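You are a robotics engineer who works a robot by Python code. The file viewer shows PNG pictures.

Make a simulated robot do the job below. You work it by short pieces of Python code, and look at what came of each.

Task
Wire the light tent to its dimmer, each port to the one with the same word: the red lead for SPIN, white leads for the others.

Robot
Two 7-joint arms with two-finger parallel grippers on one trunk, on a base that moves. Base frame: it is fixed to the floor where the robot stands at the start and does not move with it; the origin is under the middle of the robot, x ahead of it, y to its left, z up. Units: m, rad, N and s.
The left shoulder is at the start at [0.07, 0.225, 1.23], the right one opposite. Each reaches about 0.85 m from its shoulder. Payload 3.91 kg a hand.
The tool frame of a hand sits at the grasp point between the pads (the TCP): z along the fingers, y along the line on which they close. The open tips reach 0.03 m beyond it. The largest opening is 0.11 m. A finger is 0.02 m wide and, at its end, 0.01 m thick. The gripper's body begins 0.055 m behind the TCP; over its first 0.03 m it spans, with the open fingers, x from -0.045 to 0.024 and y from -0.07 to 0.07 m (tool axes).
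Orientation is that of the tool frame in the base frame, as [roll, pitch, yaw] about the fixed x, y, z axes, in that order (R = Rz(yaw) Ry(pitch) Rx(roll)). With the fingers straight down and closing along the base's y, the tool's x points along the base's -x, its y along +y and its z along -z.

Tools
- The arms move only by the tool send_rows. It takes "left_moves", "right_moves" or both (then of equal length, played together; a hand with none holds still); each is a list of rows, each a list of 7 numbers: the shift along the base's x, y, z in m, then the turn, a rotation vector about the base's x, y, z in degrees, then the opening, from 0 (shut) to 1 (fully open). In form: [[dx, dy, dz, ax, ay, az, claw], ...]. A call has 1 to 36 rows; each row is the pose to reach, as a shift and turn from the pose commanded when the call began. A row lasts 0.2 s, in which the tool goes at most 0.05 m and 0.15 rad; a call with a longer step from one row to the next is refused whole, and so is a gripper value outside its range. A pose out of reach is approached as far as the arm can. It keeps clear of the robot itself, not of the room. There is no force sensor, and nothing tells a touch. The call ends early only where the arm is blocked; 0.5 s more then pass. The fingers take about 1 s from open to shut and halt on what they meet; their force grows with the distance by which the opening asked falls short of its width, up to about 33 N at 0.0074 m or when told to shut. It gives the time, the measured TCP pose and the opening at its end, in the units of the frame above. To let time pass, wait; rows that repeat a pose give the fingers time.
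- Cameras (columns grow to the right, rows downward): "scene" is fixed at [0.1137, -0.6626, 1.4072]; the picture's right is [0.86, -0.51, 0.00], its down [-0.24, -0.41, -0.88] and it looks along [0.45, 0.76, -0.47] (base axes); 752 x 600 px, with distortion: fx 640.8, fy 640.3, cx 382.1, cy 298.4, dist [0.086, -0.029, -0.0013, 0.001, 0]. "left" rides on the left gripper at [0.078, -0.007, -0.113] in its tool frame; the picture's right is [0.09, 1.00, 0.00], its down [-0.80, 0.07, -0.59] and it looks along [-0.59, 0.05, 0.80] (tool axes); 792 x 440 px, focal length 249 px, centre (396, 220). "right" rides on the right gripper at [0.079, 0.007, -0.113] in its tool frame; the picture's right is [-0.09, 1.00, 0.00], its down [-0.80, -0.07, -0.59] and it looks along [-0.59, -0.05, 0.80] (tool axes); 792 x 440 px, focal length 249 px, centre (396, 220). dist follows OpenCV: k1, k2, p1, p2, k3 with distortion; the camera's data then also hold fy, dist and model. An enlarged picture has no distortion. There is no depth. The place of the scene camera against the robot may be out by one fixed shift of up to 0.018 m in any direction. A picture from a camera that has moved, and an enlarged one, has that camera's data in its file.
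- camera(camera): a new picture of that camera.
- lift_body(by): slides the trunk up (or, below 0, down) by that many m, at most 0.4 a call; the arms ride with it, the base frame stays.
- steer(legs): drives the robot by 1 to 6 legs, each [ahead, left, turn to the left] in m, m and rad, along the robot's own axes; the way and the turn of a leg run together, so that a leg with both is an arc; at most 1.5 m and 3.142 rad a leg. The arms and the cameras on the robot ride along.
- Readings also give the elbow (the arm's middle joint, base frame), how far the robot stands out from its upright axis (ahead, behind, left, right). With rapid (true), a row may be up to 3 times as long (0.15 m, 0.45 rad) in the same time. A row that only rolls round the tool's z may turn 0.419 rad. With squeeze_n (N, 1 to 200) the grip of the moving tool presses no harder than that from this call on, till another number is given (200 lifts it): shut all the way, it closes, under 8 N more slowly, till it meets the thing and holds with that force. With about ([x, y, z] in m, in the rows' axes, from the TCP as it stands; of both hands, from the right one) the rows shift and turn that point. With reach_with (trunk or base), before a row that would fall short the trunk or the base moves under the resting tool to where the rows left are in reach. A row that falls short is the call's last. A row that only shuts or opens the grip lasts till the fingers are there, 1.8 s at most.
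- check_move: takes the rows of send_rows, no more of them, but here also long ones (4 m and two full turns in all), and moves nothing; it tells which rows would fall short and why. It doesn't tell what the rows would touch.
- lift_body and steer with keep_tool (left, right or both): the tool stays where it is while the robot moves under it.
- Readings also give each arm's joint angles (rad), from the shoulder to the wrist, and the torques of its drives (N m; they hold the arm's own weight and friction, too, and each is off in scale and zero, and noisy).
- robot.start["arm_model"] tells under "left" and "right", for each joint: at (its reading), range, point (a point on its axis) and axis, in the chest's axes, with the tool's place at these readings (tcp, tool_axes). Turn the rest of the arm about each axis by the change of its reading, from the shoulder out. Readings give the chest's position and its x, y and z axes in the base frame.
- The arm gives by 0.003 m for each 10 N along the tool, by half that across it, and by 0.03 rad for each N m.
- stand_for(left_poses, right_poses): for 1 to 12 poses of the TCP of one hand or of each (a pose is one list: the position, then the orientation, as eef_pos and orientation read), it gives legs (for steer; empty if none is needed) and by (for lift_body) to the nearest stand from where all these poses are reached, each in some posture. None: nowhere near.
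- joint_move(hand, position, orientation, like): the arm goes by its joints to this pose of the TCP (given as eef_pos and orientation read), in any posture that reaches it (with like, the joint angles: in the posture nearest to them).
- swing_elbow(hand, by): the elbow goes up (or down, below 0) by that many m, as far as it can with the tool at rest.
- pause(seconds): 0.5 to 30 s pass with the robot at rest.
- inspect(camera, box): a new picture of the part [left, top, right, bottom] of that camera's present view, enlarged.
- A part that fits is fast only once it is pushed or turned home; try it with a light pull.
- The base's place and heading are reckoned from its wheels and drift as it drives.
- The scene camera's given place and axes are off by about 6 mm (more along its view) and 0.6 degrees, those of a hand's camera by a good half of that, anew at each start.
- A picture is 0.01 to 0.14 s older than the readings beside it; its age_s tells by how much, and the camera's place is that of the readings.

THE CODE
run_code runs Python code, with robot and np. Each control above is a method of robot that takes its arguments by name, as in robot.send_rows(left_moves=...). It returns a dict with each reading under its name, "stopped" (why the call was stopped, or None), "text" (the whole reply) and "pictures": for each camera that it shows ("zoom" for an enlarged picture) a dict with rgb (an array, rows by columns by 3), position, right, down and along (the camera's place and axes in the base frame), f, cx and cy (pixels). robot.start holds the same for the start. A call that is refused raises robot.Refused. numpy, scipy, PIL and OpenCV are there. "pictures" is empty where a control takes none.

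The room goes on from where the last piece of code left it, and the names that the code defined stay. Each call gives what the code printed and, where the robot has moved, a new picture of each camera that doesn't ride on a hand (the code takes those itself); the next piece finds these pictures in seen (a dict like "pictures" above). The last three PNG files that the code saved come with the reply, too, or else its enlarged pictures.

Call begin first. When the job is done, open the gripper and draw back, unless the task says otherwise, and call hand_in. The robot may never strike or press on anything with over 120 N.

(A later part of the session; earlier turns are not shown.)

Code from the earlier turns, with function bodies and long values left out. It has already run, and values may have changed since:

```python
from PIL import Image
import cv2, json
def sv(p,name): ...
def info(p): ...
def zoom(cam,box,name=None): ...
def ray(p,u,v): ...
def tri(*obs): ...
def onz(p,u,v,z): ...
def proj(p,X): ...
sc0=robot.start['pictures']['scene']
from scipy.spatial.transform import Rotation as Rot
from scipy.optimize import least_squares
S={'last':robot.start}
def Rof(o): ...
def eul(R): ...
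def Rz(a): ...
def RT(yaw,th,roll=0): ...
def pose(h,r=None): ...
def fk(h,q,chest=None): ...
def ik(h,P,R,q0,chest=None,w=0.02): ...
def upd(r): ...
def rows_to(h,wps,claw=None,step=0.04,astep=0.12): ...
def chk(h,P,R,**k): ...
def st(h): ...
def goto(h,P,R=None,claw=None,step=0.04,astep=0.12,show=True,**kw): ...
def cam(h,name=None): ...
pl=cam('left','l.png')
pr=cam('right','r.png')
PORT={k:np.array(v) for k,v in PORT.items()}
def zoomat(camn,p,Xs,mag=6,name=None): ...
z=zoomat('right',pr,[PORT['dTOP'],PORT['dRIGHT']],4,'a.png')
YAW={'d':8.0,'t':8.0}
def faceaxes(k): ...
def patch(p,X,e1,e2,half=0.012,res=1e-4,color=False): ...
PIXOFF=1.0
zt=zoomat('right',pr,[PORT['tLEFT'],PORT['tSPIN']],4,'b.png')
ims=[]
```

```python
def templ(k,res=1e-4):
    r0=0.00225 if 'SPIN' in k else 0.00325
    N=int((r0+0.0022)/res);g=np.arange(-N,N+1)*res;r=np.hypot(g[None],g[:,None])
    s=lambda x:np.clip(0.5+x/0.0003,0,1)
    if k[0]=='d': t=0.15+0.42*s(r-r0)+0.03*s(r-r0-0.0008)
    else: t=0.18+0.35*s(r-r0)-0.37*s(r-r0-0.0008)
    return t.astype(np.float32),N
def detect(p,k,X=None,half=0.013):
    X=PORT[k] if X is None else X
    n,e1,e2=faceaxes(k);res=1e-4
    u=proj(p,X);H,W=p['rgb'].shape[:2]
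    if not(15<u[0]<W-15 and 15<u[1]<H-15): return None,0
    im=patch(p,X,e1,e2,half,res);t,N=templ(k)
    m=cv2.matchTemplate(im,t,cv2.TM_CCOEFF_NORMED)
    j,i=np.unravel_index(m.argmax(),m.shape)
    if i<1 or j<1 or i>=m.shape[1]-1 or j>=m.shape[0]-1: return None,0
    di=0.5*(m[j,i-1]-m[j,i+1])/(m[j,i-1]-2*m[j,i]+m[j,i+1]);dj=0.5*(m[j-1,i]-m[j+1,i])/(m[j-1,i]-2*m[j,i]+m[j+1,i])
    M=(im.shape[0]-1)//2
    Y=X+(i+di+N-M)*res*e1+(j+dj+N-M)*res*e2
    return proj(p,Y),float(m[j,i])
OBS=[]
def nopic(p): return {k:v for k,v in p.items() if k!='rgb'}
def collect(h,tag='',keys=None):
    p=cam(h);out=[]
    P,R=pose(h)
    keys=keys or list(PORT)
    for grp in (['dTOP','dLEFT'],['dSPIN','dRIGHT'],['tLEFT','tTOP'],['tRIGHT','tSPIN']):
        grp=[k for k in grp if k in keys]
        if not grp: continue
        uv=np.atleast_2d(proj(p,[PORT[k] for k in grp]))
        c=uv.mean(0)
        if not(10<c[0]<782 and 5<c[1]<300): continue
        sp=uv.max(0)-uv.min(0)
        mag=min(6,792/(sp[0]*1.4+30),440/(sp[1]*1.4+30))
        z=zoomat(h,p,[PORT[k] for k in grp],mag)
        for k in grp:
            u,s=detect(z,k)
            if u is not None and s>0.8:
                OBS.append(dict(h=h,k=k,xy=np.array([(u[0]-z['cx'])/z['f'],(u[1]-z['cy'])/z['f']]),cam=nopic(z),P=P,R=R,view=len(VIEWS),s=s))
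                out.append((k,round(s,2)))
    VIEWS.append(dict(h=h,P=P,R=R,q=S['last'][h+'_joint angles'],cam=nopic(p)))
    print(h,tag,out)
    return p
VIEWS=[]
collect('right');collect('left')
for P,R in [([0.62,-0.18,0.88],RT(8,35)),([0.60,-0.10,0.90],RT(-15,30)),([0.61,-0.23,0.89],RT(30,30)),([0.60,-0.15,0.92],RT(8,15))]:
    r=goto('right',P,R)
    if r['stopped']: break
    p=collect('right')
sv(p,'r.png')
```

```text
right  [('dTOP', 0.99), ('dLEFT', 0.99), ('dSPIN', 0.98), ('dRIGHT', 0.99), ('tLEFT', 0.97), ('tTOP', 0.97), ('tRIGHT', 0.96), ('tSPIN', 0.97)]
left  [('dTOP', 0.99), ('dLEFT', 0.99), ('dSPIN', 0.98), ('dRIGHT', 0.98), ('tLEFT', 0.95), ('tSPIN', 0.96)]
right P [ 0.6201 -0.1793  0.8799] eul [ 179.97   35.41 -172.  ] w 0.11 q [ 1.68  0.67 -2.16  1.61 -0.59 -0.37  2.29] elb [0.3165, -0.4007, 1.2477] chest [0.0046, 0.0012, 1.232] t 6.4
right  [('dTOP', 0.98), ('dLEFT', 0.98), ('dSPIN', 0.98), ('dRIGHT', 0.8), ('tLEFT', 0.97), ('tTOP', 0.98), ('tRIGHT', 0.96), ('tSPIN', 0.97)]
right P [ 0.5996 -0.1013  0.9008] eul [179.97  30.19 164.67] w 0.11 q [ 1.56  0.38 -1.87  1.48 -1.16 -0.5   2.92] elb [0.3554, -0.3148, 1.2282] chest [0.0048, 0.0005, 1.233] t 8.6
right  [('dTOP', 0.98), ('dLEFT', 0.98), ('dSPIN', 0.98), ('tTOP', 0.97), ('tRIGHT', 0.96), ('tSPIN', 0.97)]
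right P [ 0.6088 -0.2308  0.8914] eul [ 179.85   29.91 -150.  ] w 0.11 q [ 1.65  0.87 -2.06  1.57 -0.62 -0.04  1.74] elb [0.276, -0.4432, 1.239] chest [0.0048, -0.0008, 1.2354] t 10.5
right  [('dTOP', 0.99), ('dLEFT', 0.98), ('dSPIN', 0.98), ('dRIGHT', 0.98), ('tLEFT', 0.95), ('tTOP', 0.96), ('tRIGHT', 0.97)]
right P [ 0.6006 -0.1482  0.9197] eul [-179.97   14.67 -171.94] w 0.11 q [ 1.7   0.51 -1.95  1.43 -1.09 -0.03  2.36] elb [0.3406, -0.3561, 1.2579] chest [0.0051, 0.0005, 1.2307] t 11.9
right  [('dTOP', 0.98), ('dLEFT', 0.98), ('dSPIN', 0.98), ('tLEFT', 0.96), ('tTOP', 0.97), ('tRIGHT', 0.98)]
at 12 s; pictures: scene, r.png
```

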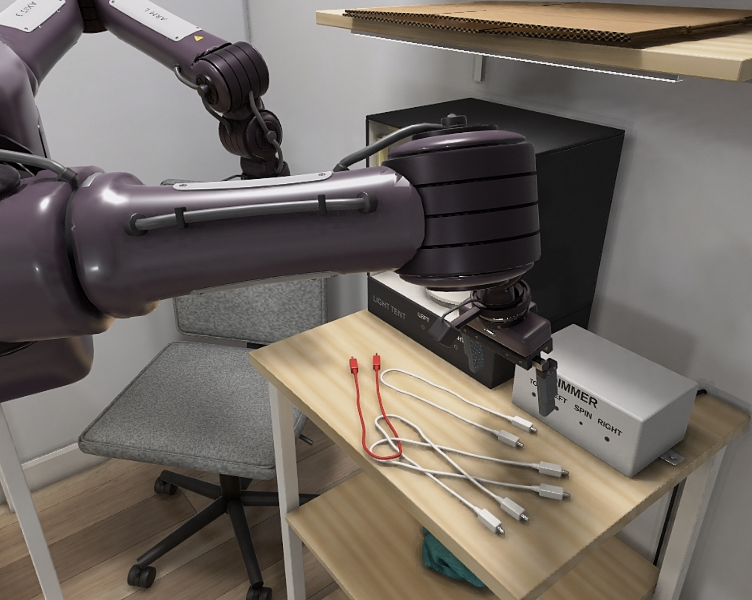

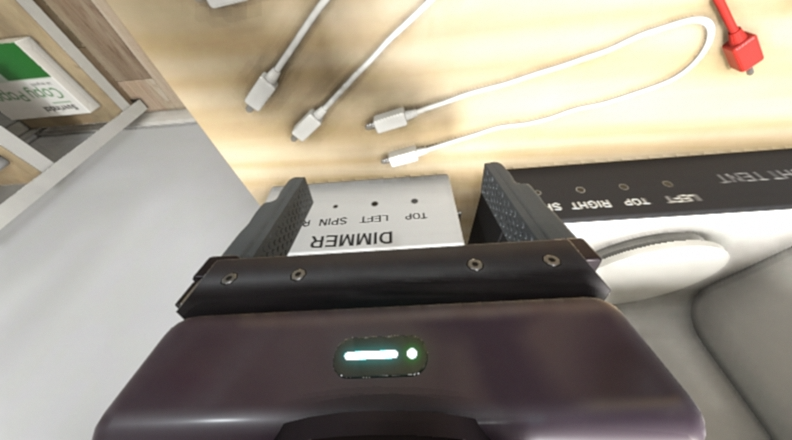

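```python
for P,R in [([0.58,-0.13,0.90],RT(8,28,20)),([0.58,-0.13,0.90],RT(8,28,-20)),([0.57,-0.05,0.89],RT(8,45)),([0.58,0.0,0.88],RT(25,30)),([0.58,0.04,0.87],RT(8,28)),([0.52,-0.15,0.95],RT(8,28))]:
    r=goto('right',P,R)
    if r['stopped']: break
    p=collect('right')
sv(p,'r.png')
for v in VIEWS:
    c=v['cam'];Rc=np.array([c['right'],c['down'],c['along']]).T
    print(v['h'],v['R'].T@(c['position']-v['P']),np.degrees(Rot.from_matrix(v['R'].T@Rc).as_euler('xyz')))
```

```text
right P [ 0.5797 -0.1305  0.9002] eul [157.62  26.53 177.67] w 0.11 q [ 1.54  0.82 -1.9   1.7  -0.63 -0.15  2.33] elb [0.2895, -0.4327, 1.2206] chest [0.0044, -0.0002, 1.2324] t 13.5
right  [('dTOP', 0.98), ('dLEFT', 0.98), ('tLEFT', 0.98), ('tTOP', 0.98), ('tRIGHT', 0.98), ('tSPIN', 0.9)]
right P [ 0.5804 -0.1283  0.8992] eul [-157.51   25.95 -161.63] w 0.11 q [ 1.66  0.35 -2.03  1.57 -1.19 -0.51  2.57] elb [0.3584, -0.3134, 1.2497] chest [0.0061, 0.001, 1.2362] t 15.2
right  [('dTOP', 0.98), ('dLEFT', 0.98), ('dSPIN', 0.98), ('tLEFT', 0.97), ('tTOP', 0.97)]
right P [ 0.5711 -0.0517  0.8909] eul [ 179.85   44.86 -172.06] w 0.11 q [ 1.59  0.46 -2.06  1.76 -0.67 -0.76  2.53] elb [0.3473, -0.3394, 1.2292] chest [0.0057, 0.0015, 1.2325] t 16.5
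right  [('dLEFT', 0.98), ('dSPIN', 0.98), ('dRIGHT', 0.99), ('tLEFT', 0.97), ('tTOP', 0.89), ('tRIGHT', 0.97), ('tSPIN', 0.97)]
right P [0.5792 0.001  0.8774] eul [ 179.85   30.08 -154.99] w 0.11 q [ 1.62  0.3  -2.04  1.53 -0.74 -0.3   2.32] elb [0.3618, -0.2978, 1.2358] chest [0.0053, 0.0013, 1.2311] t 18.7
right  [('dTOP', 0.98), ('dLEFT', 0.97), ('dSPIN', 0.97), ('tLEFT', 0.98), ('tTOP', 0.95), ('tRIGHT', 0.97), ('tSPIN', 0.97)]
right P [0.5793 0.0396 0.8711] eul [ 179.97   28.02 -172.06] w 0.11 q [ 1.53  0.09 -1.94  1.32 -0.98 -0.39  2.64] elb [0.3715, -0.2344, 1.2139] chest [0.0054, 0.0021, 1.2335] t 19.9
right  [('dTOP', 0.98), ('dSPIN', 0.98), ('tLEFT', 0.97), ('tTOP', 0.98), ('tRIGHT', 0.97), ('tSPIN', 0.97)]
right P [ 0.5204 -0.1501  0.9502] eul [ 179.97   28.02 -171.94] w 0.11 q [ 1.77  0.78 -1.96  1.98 -1.02 -0.39  2.56] elb [0.2953, -0.4239, 1.2707] chest [0.0038, 0.0001, 1.2357] t 22.2
right  [('dTOP', 0.99), ('dLEFT', 0.99), ('dSPIN', 0.98), ('dRIGHT', 0.92), ('tLEFT', 0.97), ('tTOP', 0.97), ('tRIGHT', 0.9)]
right [ 0.0768  0.0072 -0.1148] [-36.6596  -0.0274  94.9701]
left [ 0.0799 -0.0067 -0.1125] [-36.4498  -0.0449  85.0067]
right [ 0.0783  0.0063 -0.1156] [-36.5767   0.0725  94.9658]
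right [ 0.0789  0.006  -0.115 ] [-36.4689  -0.0197  95.0164]
right [ 0.0781  0.0057 -0.1144] [-36.5236  -0.0248  94.9786]
right [ 0.0785  0.0057 -0.1152] [-36.5723   0.0216  95.0746]
right [ 0.0782  0.0069 -0.1144] [-36.4726   0.0493  95.1139]
right [ 0.079   0.0063 -0.1143] [-36.6065   0.0229  95.0353]
right [ 0.0773  0.0054 -0.1152] [-36.6341   0.1502  95.0236]
right [ 0.0795  0.0064 -0.1143] [-36.5697   0.0191  95.0559]
right [ 0.0787  0.0061 -0.1134] [-36.3762  -0.0658  95.1054]
right [ 0.0779  0.0063 -0.1147] [-36.5333   0.018   95.0836]
at 22 s; pictures: scene, r.png
```

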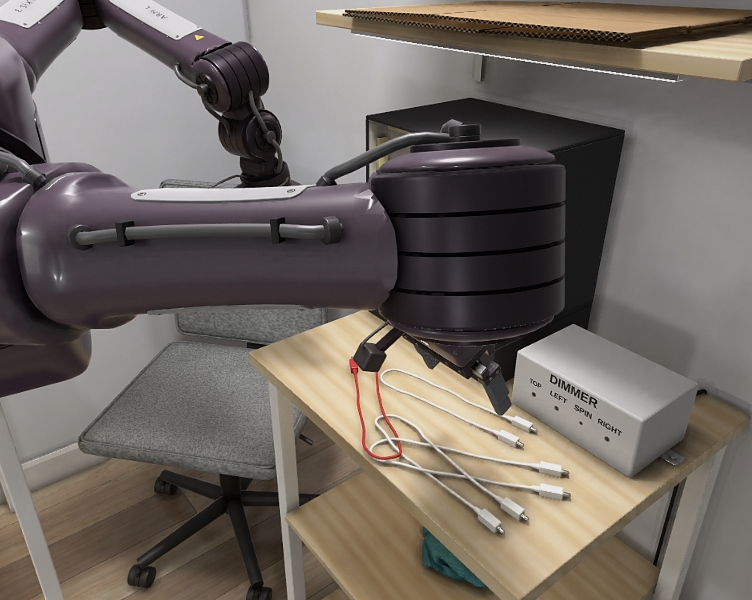

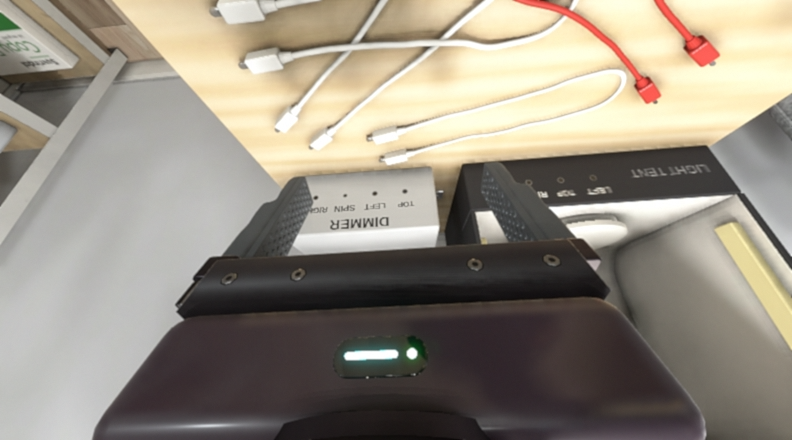

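```python
KEYS=list(PORT)
def camR(c): return np.array([c['right'],c['down'],c['along']]).T
def ba(obs,mode='cam',hands=('right',),perview=None,fitf=False):
    vs=sorted({o['view'] for o in obs});nv=len(vs)
    Tm={}
    for h in hands:
        V=[v for v in VIEWS if v['h']==h]
        Tm[h]=(np.mean([v['R'].T@(v['cam']['position']-v['P']) for v in V],0),Rot.from_matrix([v['R'].T@camR(v['cam']) for v in V]).mean().as_matrix())
    nh=len(hands)
    def unpack(x):
        X=x[:24].reshape(8,3);E=x[24:24+7*nh].reshape(nh,7);D=x[24+7*nh:].reshape(-1,6);return X,E,D
    def f(x):
        X,E,D=unpack(x);res=[]
        for o in obs:
            e=E[hands.index(o['h'])]
            if mode=='cam': Rc=camR(o['cam']);C=np.array(o['cam']['position'])
            else: Rc=o['R']@Tm[o['h']][1];C=o['P']+o['R']@Tm[o['h']][0]
            if perview:
                d=D[vs.index(o['view'])];C=C+d[:3];Rc=Rot.from_rotvec(d[3:]).as_matrix()@Rc
            C=C+Rc@e[:3];Rc=Rc@Rot.from_rotvec(e[3:6]).as_matrix()
            q=Rc.T@(X[KEYS.index(o['k'])]-C)
            res+=list((q[:2]/q[2]*(1+e[6])-o['xy'])*q[2]*1000)
        pri=[E[:,:3].ravel()/0.004*0.1,E[:,3:6].ravel()/0.01*0.1,E[:,6]/(0.02 if fitf else 1e-5)*0.1]
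        if perview: pri+=[D[:,:3].ravel()/perview[0]*0.05,D[:,3:].ravel()/perview[1]*0.05]
        return np.concatenate([res]+pri)
    x0=np.r_[np.array([PORT[k] for k in KEYS]).ravel(),np.zeros(7*nh),np.zeros(6*nv if perview else 0)]
    s=least_squares(f,x0,loss='soft_l1',f_scale=0.3,x_scale=1e-3)
    X,E,D=unpack(s.x);r=f(s.x)[:2*len(obs)].reshape(-1,2)
    print(mode,'rms mm',np.sqrt((r**2).mean()).round(3),'max',np.abs(r).max().round(2),'E',E[:,:3]*1000,np.degrees(E[:,3:6]),E[:,6])
    return X,E,D,r
ob=[o for o in OBS if o['h']=='right' and o['s']>0.93]
X,E,D,r=ba(ob,'cam');print(X)
X,E,D,r=ba(ob,'tcp')
X,E,D,r=ba(ob,'cam',fitf=True);print(X)
X,E,D,r=ba(ob,'cam',perview=(0.0005,0.001),fitf=True);print(X);print(D*1000)
```

```text
cam rms mm 0.714 max 1.99 E [[0.9943 0.7511 2.8424]] [[ 0.051   0.1579 -0.3376]] [-0.]
[[ 0.6779 -0.1225  0.8397]
 [ 0.6829 -0.162   0.8404]
 [ 0.6893 -0.2018  0.8398]
 [ 0.6955 -0.2414  0.8411]
 [ 0.6427  0.1133  0.8407]
 [ 0.6487  0.0745  0.8403]
 [ 0.6544  0.0352  0.8405]
 [ 0.6596 -0.0043  0.8407]]
tcp rms mm 0.314 max 1.15 E [[ 1.463  -0.5419  3.1692]] [[-0.1297  0.0016  0.0183]] [0.]
cam rms mm 0.668 max 1.62 E [[1.3461 0.6664 5.2269]] [[-0.0282  0.0223 -0.3302]] [-0.0154]
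[[ 0.677  -0.1228  0.8405]
 [ 0.6824 -0.1625  0.8408]
 [ 0.6886 -0.2025  0.8404]
 [ 0.6941 -0.2422  0.8417]
 [ 0.6427  0.1135  0.8409]
 [ 0.6484  0.0743  0.8407]
 [ 0.6541  0.0349  0.8408]
 [ 0.6593 -0.0046  0.8411]]
cam rms mm 0.008 max 0.03 E [[1.3438 1.5699 2.2295]] [[-0.0069 -0.0502 -0.3923]] [-0.0004]
[[ 0.6772 -0.1232  0.8416]
 [ 0.6827 -0.1627  0.8417]
 [ 0.6882 -0.2022  0.8418]
 [ 0.6937 -0.2417  0.8419]
 [ 0.6439  0.1133  0.8411]
 [ 0.6495  0.074   0.8412]
 [ 0.655   0.0346  0.8413]
 [ 0.6606 -0.0048  0.8413]]
[[-0.6622 -0.9926 -0.5004  0.3976  0.9733 -0.5074]
 [ 0.3669 -0.1698 -0.0435  0.2767 -0.0459 -0.6544]
 [ 0.6467 -0.2322  0.5906 -0.086  -0.7403  0.3772]
 [-0.2919  0.8994  0.3749  0.7989 -0.1168 -0.0121]
 [-0.1446  0.6494 -0.4986 -0.0444  0.3987  0.7614]
 [ 0.5244 -0.1777 -0.1049 -1.0763 -0.2926 -0.0122]
 [ 0.3936 -0.7147  0.3246  0.7001 -0.3242 -0.4639]
 [-0.7403  0.8291 -0.9768 -0.2875  1.0252 -0.3284]
 [ 0.4062 -0.1622 -0.4471  0.1606  0.2399  0.3133]
 [ 0.0327 -0.1638  0.7797 -0.6944 -0.7051  0.202 ]
 [-0.547   0.2473  0.482  -0.2633 -0.2291  0.557 ]]
at 22 s; pictures: none, as the robot has not moved
```

```python
X,E,D,r=ba(ob,'tcp',perview=(0.0003,0.0007));print(X);print(D*1000)
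print(np.linalg.norm(np.diff(X,axis=0),axis=1))
for a,b in [(0,3),(4,7)]:
    d=X[a]-X[b];print(np.degrees(np.arctan2(-d[0],d[1])))
def mount(h,e):
    V=[v for v in VIEWS if v['h']==h]
    t=np.mean([v['R'].T@(v['cam']['position']-v['P']) for v in V],0);R=Rot.from_matrix([v['R'].T@camR(v['cam']) for v in V]).mean().as_matrix()
    return t+R@e[:3],R@Rot.from_rotvec(e[3:6]).as_matrix()
MOUNT={'right':mount('right',E[0])}
print(MOUNT)
for k,x in zip(KEYS,X): PORT[k]=x.copy()
```

```text
tcp rms mm 0.011 max 0.03 E [[0.808  0.7134 3.2582]] [[-0.0255 -0.0032 -0.0344]] [0.]
[[ 0.6783 -0.1233  0.8401]
 [ 0.6838 -0.1629  0.84  ]
 [ 0.6892 -0.2025  0.8398]
 [ 0.6947 -0.242   0.8397]
 [ 0.6456  0.1139  0.8409]
 [ 0.651   0.0744  0.8408]
 [ 0.6564  0.0348  0.8406]
 [ 0.6619 -0.0047  0.8405]]
[[ 0.2765  0.0054  0.1398 -0.8993 -0.5123 -0.3762]
 [-0.2398 -0.0307  0.194  -0.021  -0.0944  0.0555]
 [-0.05    0.0019  0.2323  0.4104 -0.1499  0.2813]
 [ 0.0774  0.1727 -0.1919 -0.6403  0.0634 -0.1182]
 [-0.0873 -0.0048  0.0451  0.3276  0.0776  0.9484]
 [ 0.6011  0.0978 -0.2918 -0.1521 -0.056  -0.5161]
 [ 0.1296 -0.3708 -0.3272  0.3979  0.3956 -0.4254]
 [-0.4834  0.4515  0.2169  0.8179  0.0071 -0.027 ]
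 [-0.0796 -0.3109 -0.4573  0.3492  0.6102  0.1799]
 [ 0.2021 -0.0598 -0.0181 -0.8619 -0.1954 -0.3072]
 [-0.3353  0.0499  0.4529  0.2528 -0.3431  0.2239]]
[0.0399 0.04   0.0399 0.3593 0.0399 0.0399 0.0399]
7.877836103555468
7.8265316258640105
{'right': (array([ 0.0757,  0.0068, -0.1125]), array([[-0.0874, -0.8001, -0.5935],
       [ 0.9962, -0.0701, -0.0521],
       [ 0.0001, -0.5958,  0.8031]]))}
at 22 s; pictures: none, as the robot has not moved
```

```python
FY=7.85;YAW={'d':FY,'t':FY}
U=Rz(FY)[:,0];V=Rz(FY)[:,1];Z=np.array([0,0,1.])
UF=np.mean([PORT[k]@U for k in PORT]);print(UF,{k:(round(PORT[k]@U-UF,4),round(PORT[k]@V,4)) for k in PORT})
def W(u,v,z): return (UF+u)*U+v*V+z*Z
def toW(X): X=np.array(X);return np.array([X@U-UF,X@V,X@Z]).T
def fix(p,h):
    if h not in MOUNT: return p
    P,R=pose(h);t,Rm=MOUNT[h];Rc=R@Rm
    q=dict(p);q['position']=P+R@t;q['right'],q['down'],q['along']=Rc.T
    return q
def cam(h,name=None):
    r=robot.camera(camera=h);p=fix(r['pictures'][h],h)
    if name: sv(p,name)
    return p
def zoomf(h,p,Xs,mag=6,name=None): return fix(zoomat(h,p,Xs,mag,name),h)
def collect(h,tag='',keys=None):
    p0=robot.camera(camera=h)['pictures'][h];p=fix(p0,h);out=[]
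    P,R=pose(h)
    keys=keys or list(PORT)
    for grp in (['dTOP','dLEFT'],['dSPIN','dRIGHT'],['tLEFT','tTOP'],['tRIGHT','tSPIN']):
        grp=[k for k in grp if k in keys]
        if not grp: continue
        uv=np.atleast_2d(proj(p,[PORT[k] for k in grp]))
        c=uv.mean(0)
        if not(10<c[0]<782 and 5<c[1]<300): continue
        sp=uv.max(0)-uv.min(0)
        mag=min(6,792/(sp[0]*1.4+30),440/(sp[1]*1.4+30))
        z0=zoomat(h,p,[PORT[k] for k in grp],mag);z=fix(z0,h)
        for k in grp:
            u,s=detect(z,k)
            if u is not None and s>0.8:
                OBS.append(dict(h=h,k=k,xy=np.array([(u[0]-z['cx'])/z['f'],(u[1]-z['cy'])/z['f']]),cam=nopic(z0),P=P,R=R,view=len(VIEWS),s=s))
                out.append((k,round(s,2)))
    VIEWS.append(dict(h=h,P=P,R=R,q=S['last'][h+'_joint angles'],cam=nopic(p0)))
    print(h,tag,out)
    return p
def ortho(ps,c,hu,hv,res,z=0.806,grid=0.02,name=None):
    # picture: up = +u (to the boxes), left = +v
    us=c[0]+hu-np.arange(int(2*hu/res))*res;vs=c[1]+hv-np.arange(int(2*hv/res))*res
    G=(UF+us[:,None,None])*U+vs[None,:,None]*V+z*Z
    out=np.zeros((len(us),len(vs),3),np.uint8)
    for p in (ps if isinstance(ps,list) else [ps]):
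        uv=(proj(p,G.reshape(-1,3)).reshape(len(us),len(vs),2)-0.5).astype(np.float32)
        H,Wd=p['rgb'].shape[:2];ok=(uv[...,0]>1)&(uv[...,0]<Wd-2)&(uv[...,1]>1)&(uv[...,1]<H-2)&(((G-p['position'])@p['along'])>0)
        im=cv2.remap(p['rgb'],uv[...,0],uv[...,1],cv2.INTER_CUBIC);out[ok]=im[ok]
    if grid:
        for u in np.arange(np.ceil(us[-1]/grid),np.floor(us[0]/grid)+1)*grid:
            y=int(round((us[0]-u)/res));cv2.putText(out,'%.2f'%u,(2,y),0,0.35,(0,0,255),1)
            for v in np.arange(np.ceil(vs[-1]/grid),np.floor(vs[0]/grid)+1)*grid:
                x=int(round((vs[0]-v)/res));cv2.circle(out,(x,y),1,(0,0,255),-1)
        for v in np.arange(np.ceil(vs[-1]/grid),np.floor(vs[0]/grid)+1)*grid:
            x=int(round((vs[0]-v)/res));cv2.putText(out,'%.2f'%v,(x-14,10),0,0.33,(0,0,255),1)
    if name: Image.fromarray(out).save(name)
    return out
goto('right',W(-0.14,-0.2,0.97),RT(FY,0))
p=cam('right','r.png')
zs=[fix(zoom('right',[x,y,x+264,y+147]),'right') for y in (60,0) for x in (100,300,500)]
ortho([p]+zs,(-0.13,-0.16),0.14,0.25,0.0004,name='o.png')
pA=p;zsA=zs
zc=zoomf('right',p,[W(-0.2,-0.13,0.8)],4,'c.png')
```

```text
0.655088741406719 {'dTOP': (np.float64(-0.0), np.float64(-0.2148)), 'dLEFT': (np.float64(0.0), np.float64(-0.2547)), 'dSPIN': (np.float64(0.0), np.float64(-0.2947)), 'dRIGHT': (np.float64(0.0001), np.float64(-0.3346)), 'tLEFT': (np.float64(0.0), np.float64(0.0247)), 'tTOP': (np.float64(-0.0), np.float64(-0.0152)), 'tRIGHT': (np.float64(-0.0), np.float64(-0.0551)), 'tSPIN': (np.float64(-0.0), np.float64(-0.095))}
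right P [ 0.5368 -0.1281  0.9705] eul [-179.74    0.17 -172.17] w 0.11 q [ 1.88  0.42 -2.02  1.5  -1.27  0.29  2.49] elb [0.3399, -0.3311, 1.311] chest [0.0063, 0.0005, 1.2322] t 24.3
at 24 s; pictures: scene, r.png, o.png, c.png
```

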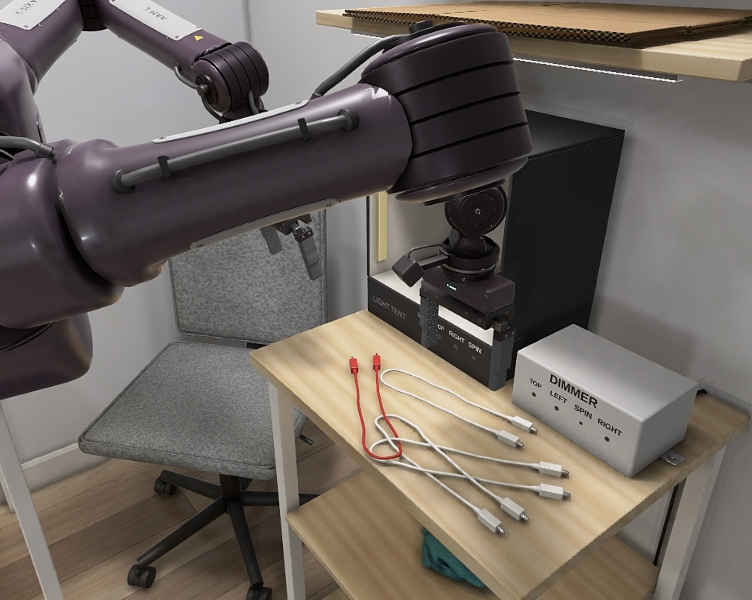

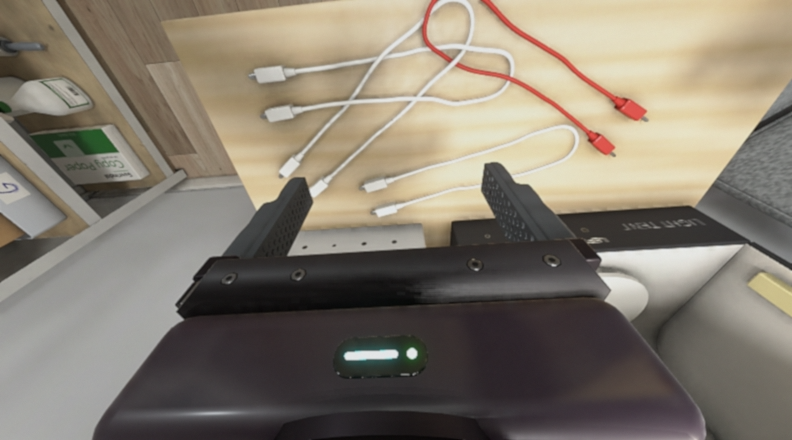

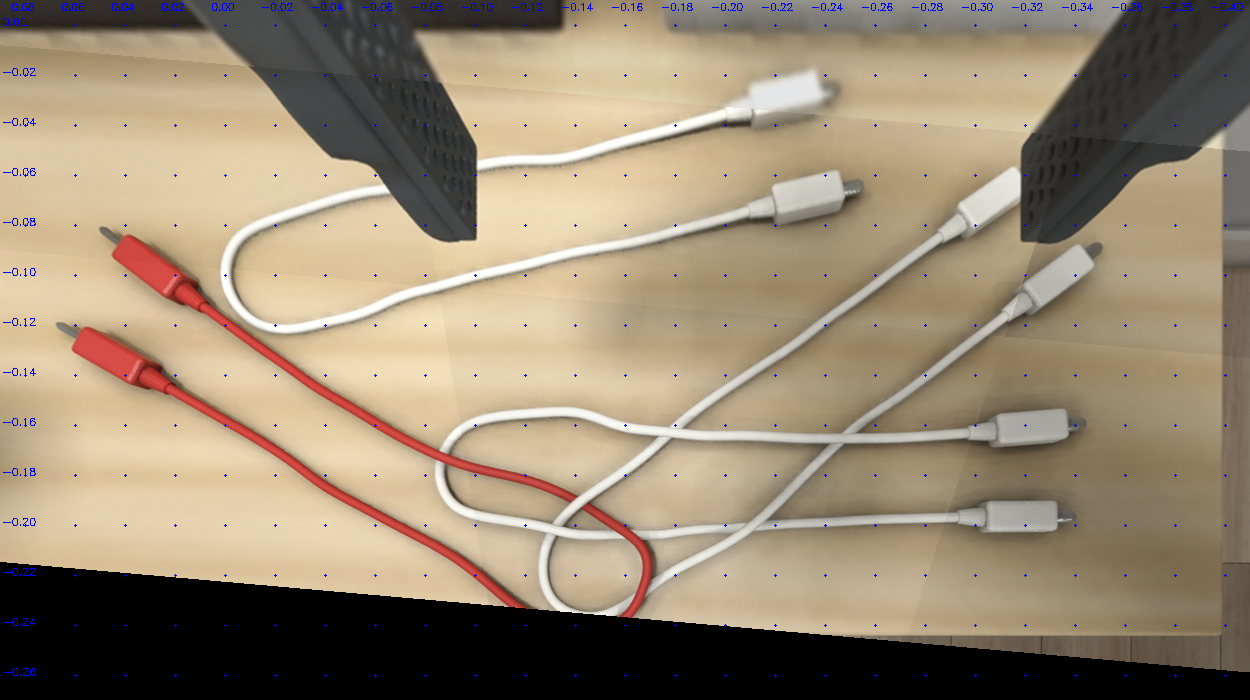

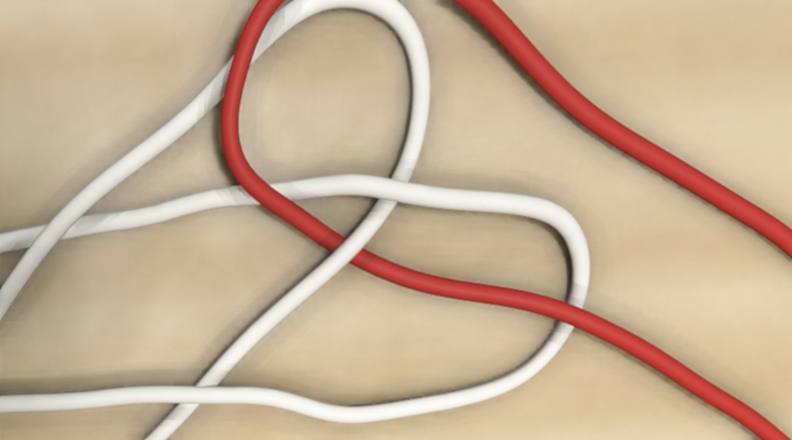

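```python
pl0={'position': np.array([0.4063, 0.1571, 1.397]), 'right': np.array([-0.0878, 0.9961, 0.0024]), 'down': np.array([0.8011, 0.0692, 0.5944]), 'along': np.array([0.592, 0.0542, -0.8041]), 'f': 248.6, 'cx': 396.0, 'cy': 220.0}
print('chair top right',tri((sc0,325,194),(pl0,598,221),(pl,602,302)))
print('tent top FL',tri((sc0,366,115),(pl0,470,259)))
def onface(p,u,v,du=0):
    o,d=ray(p,u,v);return o+d*(UF+du-o@U)/(d@U)
for n,(a,b) in {'tent top FL':(366,115),'tent top FR':(513,162),'tent bottom FR':(491,388),'tent bottom FL':(367,310),'dim top FL':(517,351),'dim top FR':(644,420),'dim bot FR':(632,478),'tRIGHT':(456,347)}.items(): print(n,toW(onface(sc0,a,b)))
goto('right',W(-0.17,-0.36,1.0),RT(FY,15))
for P,R in [(W(-0.15,0.05,0.92),RT(FY,28)),(W(-0.10,0.02,0.88),RT(-15,28)),(W(-0.12,0.0,0.9),RT(-40,28))]:
    r=goto('left',P,R)
    if r['stopped']: break
    p=collect('left')
sv(p,'l.png')
```

```text
chair top right (array([0.7462, 0.7027, 0.8898]), [0.0083, 0.0078, 0.0059])
tent top FL (array([0.6266, 0.2701, 1.1753]), [0.0033, 0.0033])
tent top FL [0.     0.1743 1.179 ]
tent top FR [ 0.     -0.1382  1.1727]
tent bottom FR [ 0.     -0.1391  0.8188]
tent bottom FL [0.     0.1784 0.8176]
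dim top FL [ 0.     -0.1801  0.9071]
dim top FR [ 0.     -0.3774  0.909 ]
dim bot FR [ 0.     -0.3791  0.8178]
tRIGHT [ 0.     -0.0596  0.8536]
right P [ 0.5309 -0.2912  1.0003] eul [ 179.74   15.01 -172.17] w 0.11 q [ 2.04  1.   -2.1   1.81 -1.17  0.05  2.22] elb [0.2334, -0.4711, 1.307] chest [0.0041, -0.0011, 1.2361] t 26.4
left P [0.4931 0.1187 0.9218] eul [-179.91   28.3  -171.66] w 0.1102 q [ 1.55  0.61 -1.78  1.95 -1.31 -0.6   3.03] elb [0.3255, 0.3808, 1.223] chest [0.0055, -0.0008, 1.2344] t 28.4
left  [('dTOP', 0.99), ('dLEFT', 0.99), ('dSPIN', 0.98), ('dRIGHT', 0.99), ('tLEFT', 0.93), ('tTOP', 0.92)]
left P [0.549  0.0955 0.881 ] eul [-179.91   28.13  164.55] w 0.1102 q [ 1.48  0.63 -1.84  1.74 -0.9  -0.47  2.29] elb [0.3224, 0.3851, 1.2122] chest [0.0056, -0.0008, 1.2345] t 29.8
left  [('dSPIN', 0.98), ('tLEFT', 0.91), ('tTOP', 0.91), ('tRIGHT', 0.92), ('tSPIN', 0.95)]
left P [0.529  0.0738 0.8994] eul [179.79  27.67 140.09] w 0.1102 q [ 1.54  0.69 -1.87  1.8  -0.81 -0.28  1.9 ] elb [0.3159, 0.4009, 1.2216] chest [0.0056, -0.0007, 1.2344] t 31.0
left  [('dTOP', 0.81), ('tTOP', 0.91), ('tRIGHT', 0.91), ('tSPIN', 0.95)]
at 31 s; pictures: scene, l.png
```

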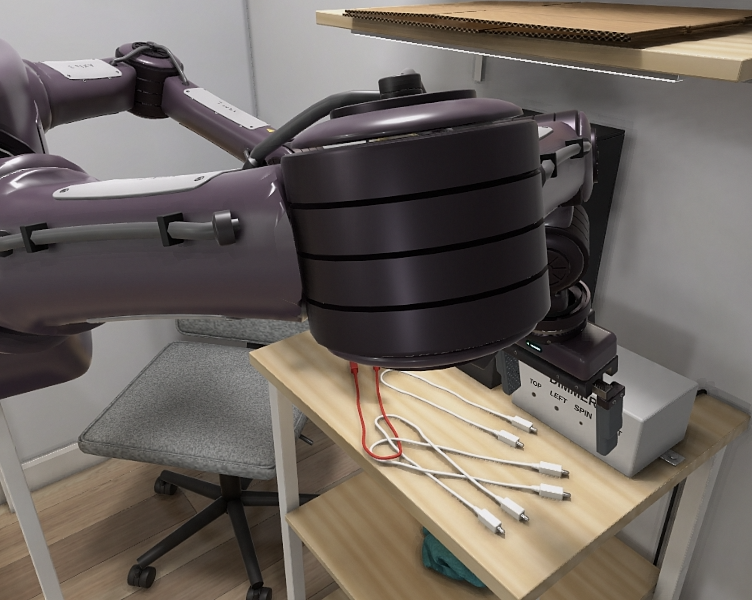

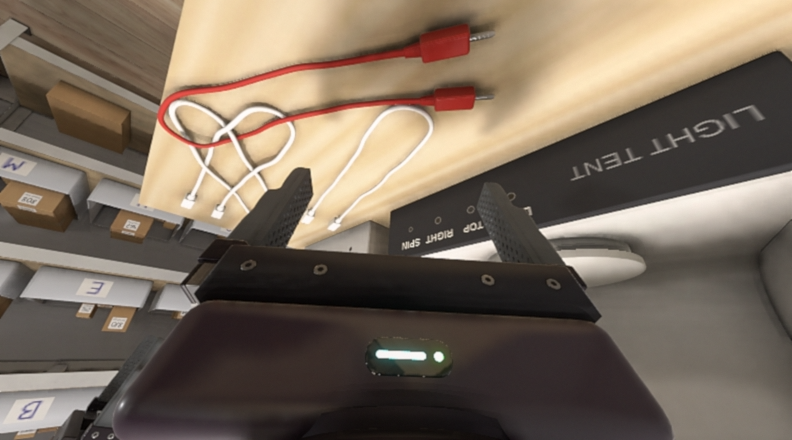

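```python
for P,R in [(W(-0.11,0.0,0.92),RT(-40,45)),(W(-0.13,-0.06,0.90),RT(-20,40)),(W(-0.11,-0.04,0.93),RT(-10,22,-18)),(W(-0.12,-0.03,0.91),RT(-10,35,15)),(W(-0.15,0.04,0.97),RT(-30,35))]:
    r=goto('left',P,R)
    if r['stopped']: break
    p=collect('left')
sv(p,'l.png')
ob=[o for o in OBS if o['s']>(0.93 if o['h']=='right' else 0.89)]
X,E,D,r=ba(ob,'tcp',hands=('right','left'));print(X)
X,E,D,r=ba(ob,'tcp',hands=('right','left'),perview=(0.0003,0.0007));print(X);print(D*1000)
```

```text
left P [0.5403 0.0747 0.92  ] eul [-179.39   44.98  140.55] w 0.1102 q [ 1.47  0.87 -1.9   1.92 -0.41 -0.37  1.67] elb [0.2752, 0.4441, 1.2131] chest [0.0055, 0.0004, 1.2371] t 32.0
left  [('dTOP', 0.98), ('dLEFT', 0.98), ('dSPIN', 0.97), ('tLEFT', 0.93), ('tTOP', 0.93), ('tRIGHT', 0.93), ('tSPIN', 0.95)]
left P [0.5284 0.0125 0.8982] eul [179.74  39.76 159.8 ] w 0.1102 q [ 1.4   0.53 -1.78  1.84 -0.78 -0.74  2.26] elb [0.3353, 0.3578, 1.1842] chest [0.0051, -0.0004, 1.2339] t 33.2
left  [('dTOP', 0.99), ('dLEFT', 0.98), ('tLEFT', 0.91), ('tRIGHT', 0.91), ('tSPIN', 0.94)]
left P [0.5439 0.0347 0.9312] eul [-160.71   21.26  177.1 ] w 0.1102 q [ 1.42  0.61 -1.59  1.71 -0.99 -0.25  2.45] elb [0.3248, 0.3826, 1.1939] chest [0.0053, -0.0009, 1.2326] t 34.5
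left  [('dTOP', 0.99), ('dSPIN', 0.92), ('dRIGHT', 0.98), ('tTOP', 0.93), ('tRIGHT', 0.93), ('tSPIN', 0.95)]
left P [0.5346 0.042  0.9093] eul [161.75  33.8  159.8 ] w 0.1102 q [ 1.51  0.3  -1.8   1.7  -1.34 -0.76  2.72] elb [0.3628, 0.2954, 1.206] chest [0.0051, -0.0012, 1.2294] t 36.2
left  [('dRIGHT', 0.99), ('tLEFT', 0.92), ('tTOP', 0.94), ('tRIGHT', 0.93), ('tSPIN', 0.94)]
left P [0.4942 0.109  0.9706] eul [179.91  34.55 149.6 ] w 0.1102 q [ 1.58  0.94 -1.71  2.12 -0.94 -0.41  2.09] elb [0.2618, 0.4586, 1.2271] chest [0.0045, -0.0007, 1.2291] t 38.0
left  [('dTOP', 0.98), ('tLEFT', 0.93), ('tTOP', 0.93), ('tRIGHT', 0.93), ('tSPIN', 0.95)]
tcp rms mm 0.461 max 1.73 E [[ 1.7139 -1.1827  2.6749]
 [ 0.4346 -1.254  -0.4429]] [[-0.144  -0.0165 -0.0245]
 [-0.1209 -0.5193  0.1663]] [ 0. -0.]
[[ 0.6773 -0.1225  0.839 ]
 [ 0.6828 -0.1621  0.8389]
 [ 0.6879 -0.2017  0.8389]
 [ 0.6936 -0.2413  0.8385]
 [ 0.6443  0.1144  0.84  ]
 [ 0.6498  0.0751  0.8398]
 [ 0.6554  0.0357  0.8396]
 [ 0.661  -0.0037  0.8393]]
tcp rms mm 0.013 max 0.06 E [[ 1.5517  0.0698  3.2545]
 [-1.1435  0.2244 -1.2715]] [[-0.019  -0.0104 -0.0998]
 [ 0.0391 -0.2238  0.116 ]] [0. 0.]
[[ 0.678  -0.1226  0.8395]
 [ 0.6834 -0.1621  0.8394]
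 [ 0.6889 -0.2017  0.8393]
 [ 0.6944 -0.2413  0.8392]
 [ 0.6451  0.1145  0.8401]
 [ 0.6505  0.075   0.84  ]
 [ 0.656   0.0355  0.8399]
 [ 0.6615 -0.004   0.8398]]
[[ 0.1889  0.0208  0.2123 -0.8725 -0.552  -0.3152]
 [-0.2506 -0.3187  0.4184 -0.8598 -0.372  -0.9855]
 [-0.3082 -0.0825  0.2653  0.123  -0.1135  0.29  ]
 [-0.3423 -0.0194  0.2513  0.227  -0.0029  0.2897]
 [ 0.2628  0.2942 -0.1263 -0.5739 -0.1228 -0.0282]
 [ 0.0293  0.064  -0.0156  0.2275  0.0097  0.8504]
 [ 0.593   0.0034 -0.5154 -0.2422  0.1953 -0.6542]
 [ 0.0964 -0.1709 -0.1451  0.5181  0.1999 -0.231 ]
 [-0.6522  0.4619  0.193   0.8449  0.1031  0.0205]
 [ 0.0657 -0.1969 -0.6141  0.3742  0.6852  0.1542]
 [ 0.2317 -0.0667 -0.1988 -0.9126 -0.0219 -0.4772]
 [-0.324   0.0947  0.4606  0.2585 -0.3678  0.233 ]
 [-0.0363  0.0006 -0.1738 -0.232   0.2564 -0.2396]
 [-0.1903  0.128  -0.5157  0.9214  0.8153  0.4556]
 [-0.0317  0.0377 -0.3882  0.1478  0.4746  0.225 ]
 [ 0.0452 -0.194  -0.4345  1.0861  0.6164  0.5454]
 [-0.7042 -0.057   0.5925 -0.9651 -0.5675 -1.1229]
 [ 0.6368 -0.7035 -0.0731  0.1987 -0.3423  0.2876]
 [ 0.0552  0.1289  0.6157 -1.0363 -1.0054 -0.336 ]
 [ 0.6367  0.5639  0.192   0.9392 -0.8099  1.0186]]
at 38 s; pictures: scene, l.png
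```

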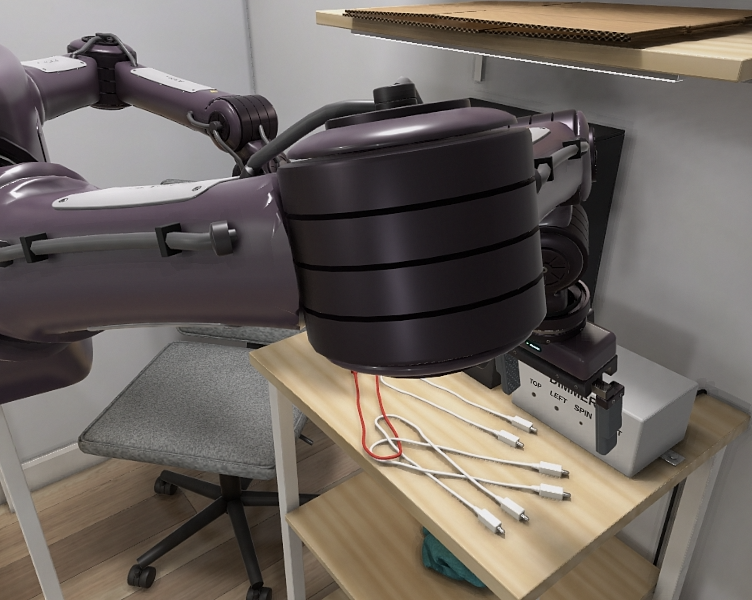

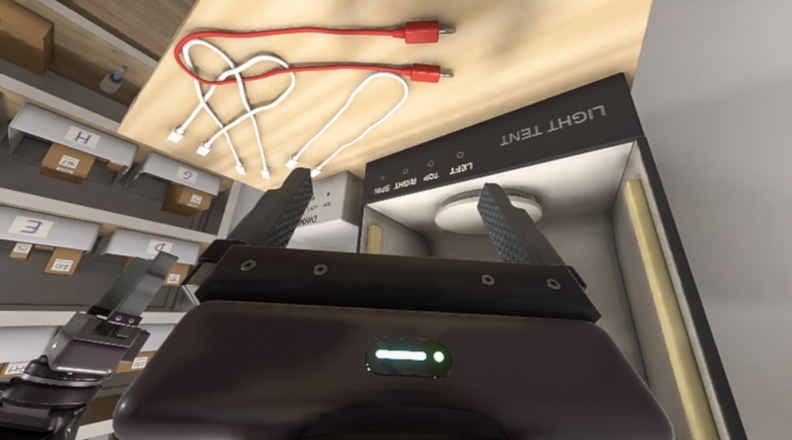

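```python
MOUNT={'right':mount('right',E[0]),'left':mount('left',E[1])};print(MOUNT)
for k,x in zip(KEYS,X): PORT[k]=x.copy()
UF=np.mean([PORT[k]@U for k in PORT]);print(UF,{k:toW(PORT[k]) for k in PORT})
pl=cam('left');pr=cam('right')
zl=zoomf('left',pl,[W(-0.134,0.043,0.81)],6,'a.png')
zf=zoomf('right',pr,[W(0,-0.36,0.83)],6)
def faceview(p,vc,zc,hv,hz,res,du=0):
    vs=vc+hv-np.arange(int(2*hv/res))*res;zz=zc+hz-np.arange(int(2*hz/res))*res
    G=(UF+du)*U+vs[None,:,None]*V+zz[:,None,None]*Z
    uv=(proj(p,G.reshape(-1,3)).reshape(len(zz),len(vs),2)-0.5).astype(np.float32)
    out=cv2.remap(p['rgb'],uv[...,0],uv[...,1],cv2.INTER_CUBIC)
    for z in np.arange(np.ceil(zz[-1]/0.005),np.floor(zz[0]/0.005)+1)*0.005:
        y=int(round((zz[0]-z)/res));cv2.line(out,(0,y),(12,y),(255,0,0),1);cv2.putText(out,'%.3f'%z,(14,y+4),0,0.35,(255,0,0),1)
    return out
zf2=zoomf('left',pl,[W(0,0.03,0.82)],6)
Image.fromarray(np.hstack([faceview(zf,-0.33,0.825,0.03,0.035,1e-4),faceview(zf2,0.02,0.825,0.03,0.035,1e-4)])).save('b.png')
zr=zoomf('right',pr,[W(-0.18,-0.32,0.81)],6,'c.png')
```

```text
{'right': (array([ 0.0762,  0.0076, -0.1121]), array([[-0.0865, -0.8002, -0.5934],
       [ 0.9962, -0.069 , -0.0522],
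       [ 0.0008, -0.5957,  0.8032]])), 'left': (array([ 0.0796, -0.0083, -0.1133]), array([[ 0.0842, -0.8015, -0.592 ],
       [ 0.9964,  0.0691,  0.0481],
       [ 0.0023, -0.5939,  0.8045]]))}
0.6547955016416668 {'dTOP': array([ 0.0001, -0.214 ,  0.8395]), 'dLEFT': array([ 0.0001, -0.254 ,  0.8394]), 'dSPIN': array([ 0.0001, -0.2939,  0.8393]), 'dRIGHT': array([ 0.0002, -0.3339,  0.8392]), 'tLEFT': array([-0.0001,  0.0253,  0.8401]), 'tTOP': array([-0.0001, -0.0145,  0.84  ]), 'tRIGHT': array([-0.0001, -0.0544,  0.8399]), 'tSPIN': array([-0.0001, -0.0943,  0.8398])}
at 38 s; pictures: a.png, b.png, c.png
```

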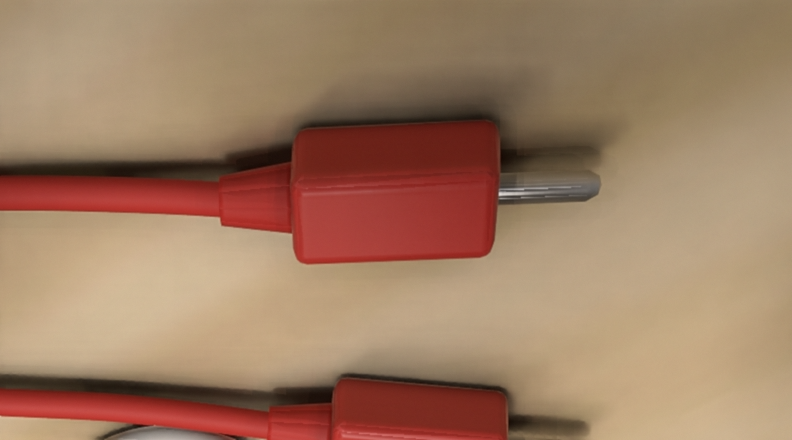

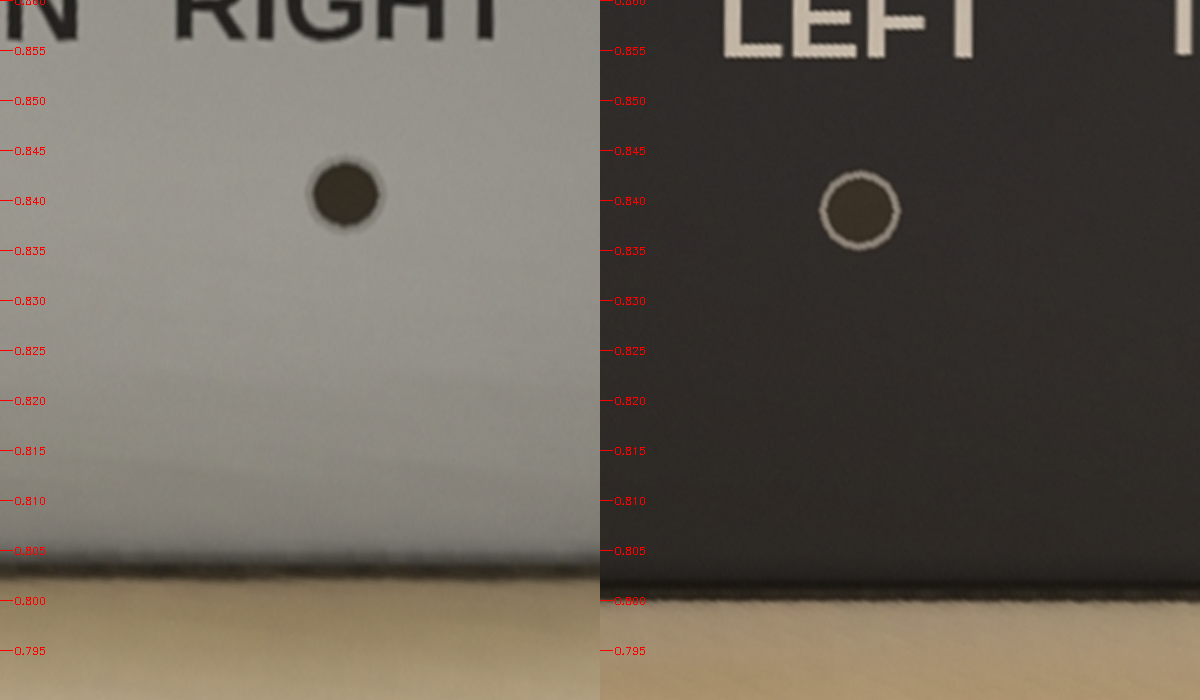

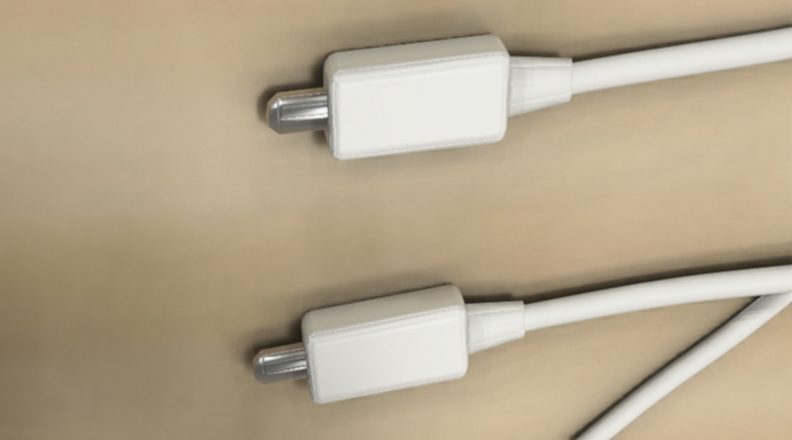

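```python
from scipy.spatial import ConvexHull
ZT=0.800
DIM={'w':dict(L=0.026,Wd=0.012,H=0.012,pl=0.0095,pr=0.00275),'r':dict(L=0.026,Wd=0.012,H=0.012,pl=0.013,pr=0.00175)}
_s=np.random.RandomState(0).randn(150,3);_s/=np.linalg.norm(_s,axis=1)[:,None]
_a=np.linspace(0,2*np.pi,25)[:-1];_c=np.c_[np.cos(_a),np.sin(_a)]
def parts(d):
    # plug frame: origin at the middle of the body's front face, x along the pin
    r=0.0013
    cs=np.array([[x,y,z] for x in(-d['L']+r,-r) for y in(-d['Wd']/2+r,d['Wd']/2-r) for z in(-d['H']/2+r,d['H']/2-r)])
    body=(cs[:,None]+r*_s[None]).reshape(-1,3)
    ring=lambda x,rr:np.c_[np.full(len(_c),x),_c*rr]
    pin=np.vstack([ring(0,d['pr']),ring(d['pl']-d['pr']*0.55,d['pr']),ring(d['pl'],d['pr']*0.5)])
    rel=np.vstack([ring(-d['L'],0.0042),ring(-d['L']-0.009,0.003)])
    return [body,pin,rel]
def hull2(p,X):
    uv=proj(p,X);return uv[ConvexHull(uv).vertices]
def overlay(p,O,R,d,im=None,col=(0,255,0),which=(0,1,2)):
    im=p['rgb'].copy() if im is None else im
    for i,X in enumerate(parts(d)):
        if i in which: cv2.polylines(im,[np.round((hull2(p,O+X@R.T)-0.5)*8).astype(np.int32)],True,col,1,cv2.LINE_AA,3)
    return im
def chroma(p,c):
    a=cv2.GaussianBlur(p['rgb'].astype(np.float32),(0,0),1.0)+4
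    if c=='w': return np.clip((a[...,2]/a[...,0]-0.72)/0.16,0,1)
    return np.maximum(np.clip((0.75-a[...,1]/a[...,0])/0.3,0,1),np.clip((a[...,2]/a[...,0]-0.74)/0.16,0,1))
def render(p,O,R,d,box,ss=1):
    x0,y0,x1,y1=box;im=np.zeros((y1-y0,x1-x0),np.uint8)
    for X in parts(d):
        cv2.fillConvexPoly(im,np.round((hull2(p,O+X@R.T)-0.5-[x0,y0])*16).astype(np.int32),255,cv2.LINE_AA,4)
    return im.astype(np.float32)/255
def fitplug(ps,c,O,yaw,free=False,it=2):
    d=dict(DIM[c]);ch=[chroma(p,c) for p in ps]
    x=np.r_[O[0]*1000,O[1]*1000,yaw]
    if free: x=np.r_[x,[d[k]*1000 for k in('L','Wd','H','pl','pr')]]
    def un(x):
        dd=dict(d)
        if free: dd.update(dict(zip(('L','Wd','H','pl','pr'),x[3:]/1000)))
        return np.array([x[0]/1000,x[1]/1000,ZT+dd['H']/2]),Rz(x[2]),dd
    for sig in (0.003,0.001,0.0003):
        O,R,dd=un(x);B=[]
        for p,m in zip(ps,ch):
            uv=proj(p,O+np.vstack(parts(dd))@R.T);sc=p['f']/np.linalg.norm(O-p['position']);mg=0.005*sc
            H,Wd=m.shape;box=[int(max(0,uv[:,0].min()-mg)),int(max(0,uv[:,1].min()-mg)),int(min(Wd,uv[:,0].max()+mg)),int(min(H,uv[:,1].max()+mg))]
            B.append((box,sig*sc,cv2.GaussianBlur(m[box[1]:box[3],box[0]:box[2]],(0,0),sig*sc)))
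        def f(x):
            O,R,dd=un(x)
            return np.concatenate([(cv2.GaussianBlur(render(p,O,R,dd,b),(0,0),s)-m)[::2,::2].ravel() for p,(b,s,m) in zip(ps,B)])
        for k in range(5):
            r0=f(x);n=len(x) if sig<0.002 else 3
            J=np.array([(f(x+0.25*e*(3 if i==2 else 1))-f(x-0.25*e*(3 if i==2 else 1)))/(0.5*(3 if i==2 else 1)) for i,e in enumerate(np.eye(len(x))[:n])]).T
            x[:n]-=np.linalg.solve(J.T@J+1e-2*np.eye(n),J.T@r0)
    O,R,dd=un(x);return O,x[2],dd,float(np.sqrt((f(x)**2).mean()))
zl2=zoomf('left',pl,[W(-0.18,-0.32,0.81)],6);zr2=zoomf('right',pr,[W(-0.134,0.043,0.81)],6)
o1=fitplug([zr,zl2]+[zsA[3]],'w',W(-0.196,-0.332,0.806),-82,True);print(o1,toW(o1[0]))
o2=fitplug([zl,zr2,zsA[2]],'r',W(-0.127,0.057,0.806),70,True);print(o2,toW(o2[0]))
Image.fromarray(np.vstack([overlay(zr,o1[0],Rz(o1[1]),o1[2]),overlay(zl2,o1[0],Rz(o1[1]),o1[2])])).save('a.png')
Image.fromarray(np.vstack([overlay(zl,o2[0],Rz(o2[1]),o2[2]),overlay(zr2,o2[0],Rz(o2[1]),o2[2])])).save('b.png')
```

```text
(array([ 0.5003, -0.2644,  0.8058]), np.float64(-81.47000529188645), {'L': np.float64(0.028727091867531307), 'Wd': np.float64(0.011880349933607464), 'H': np.float64(0.011657982869932543), 'pl': np.float64(0.009173471109003947), 'pr': np.float64(0.002158899485390545)}, 0.24880729615688324) [-0.1953 -0.3302  0.8058]
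(array([0.5157, 0.1266, 0.8059]), np.float64(67.36498255206541), {'L': np.float64(0.02803809266951854), 'Wd': np.float64(0.010928738351614294), 'H': np.float64(0.011840103996415654), 'pl': np.float64(0.013544683263947256), 'pr': np.float64(0.0007567011971428263)}, 0.2007971704006195) [-0.1267  0.055   0.8059]
at 38 s; pictures: a.png, b.png
```

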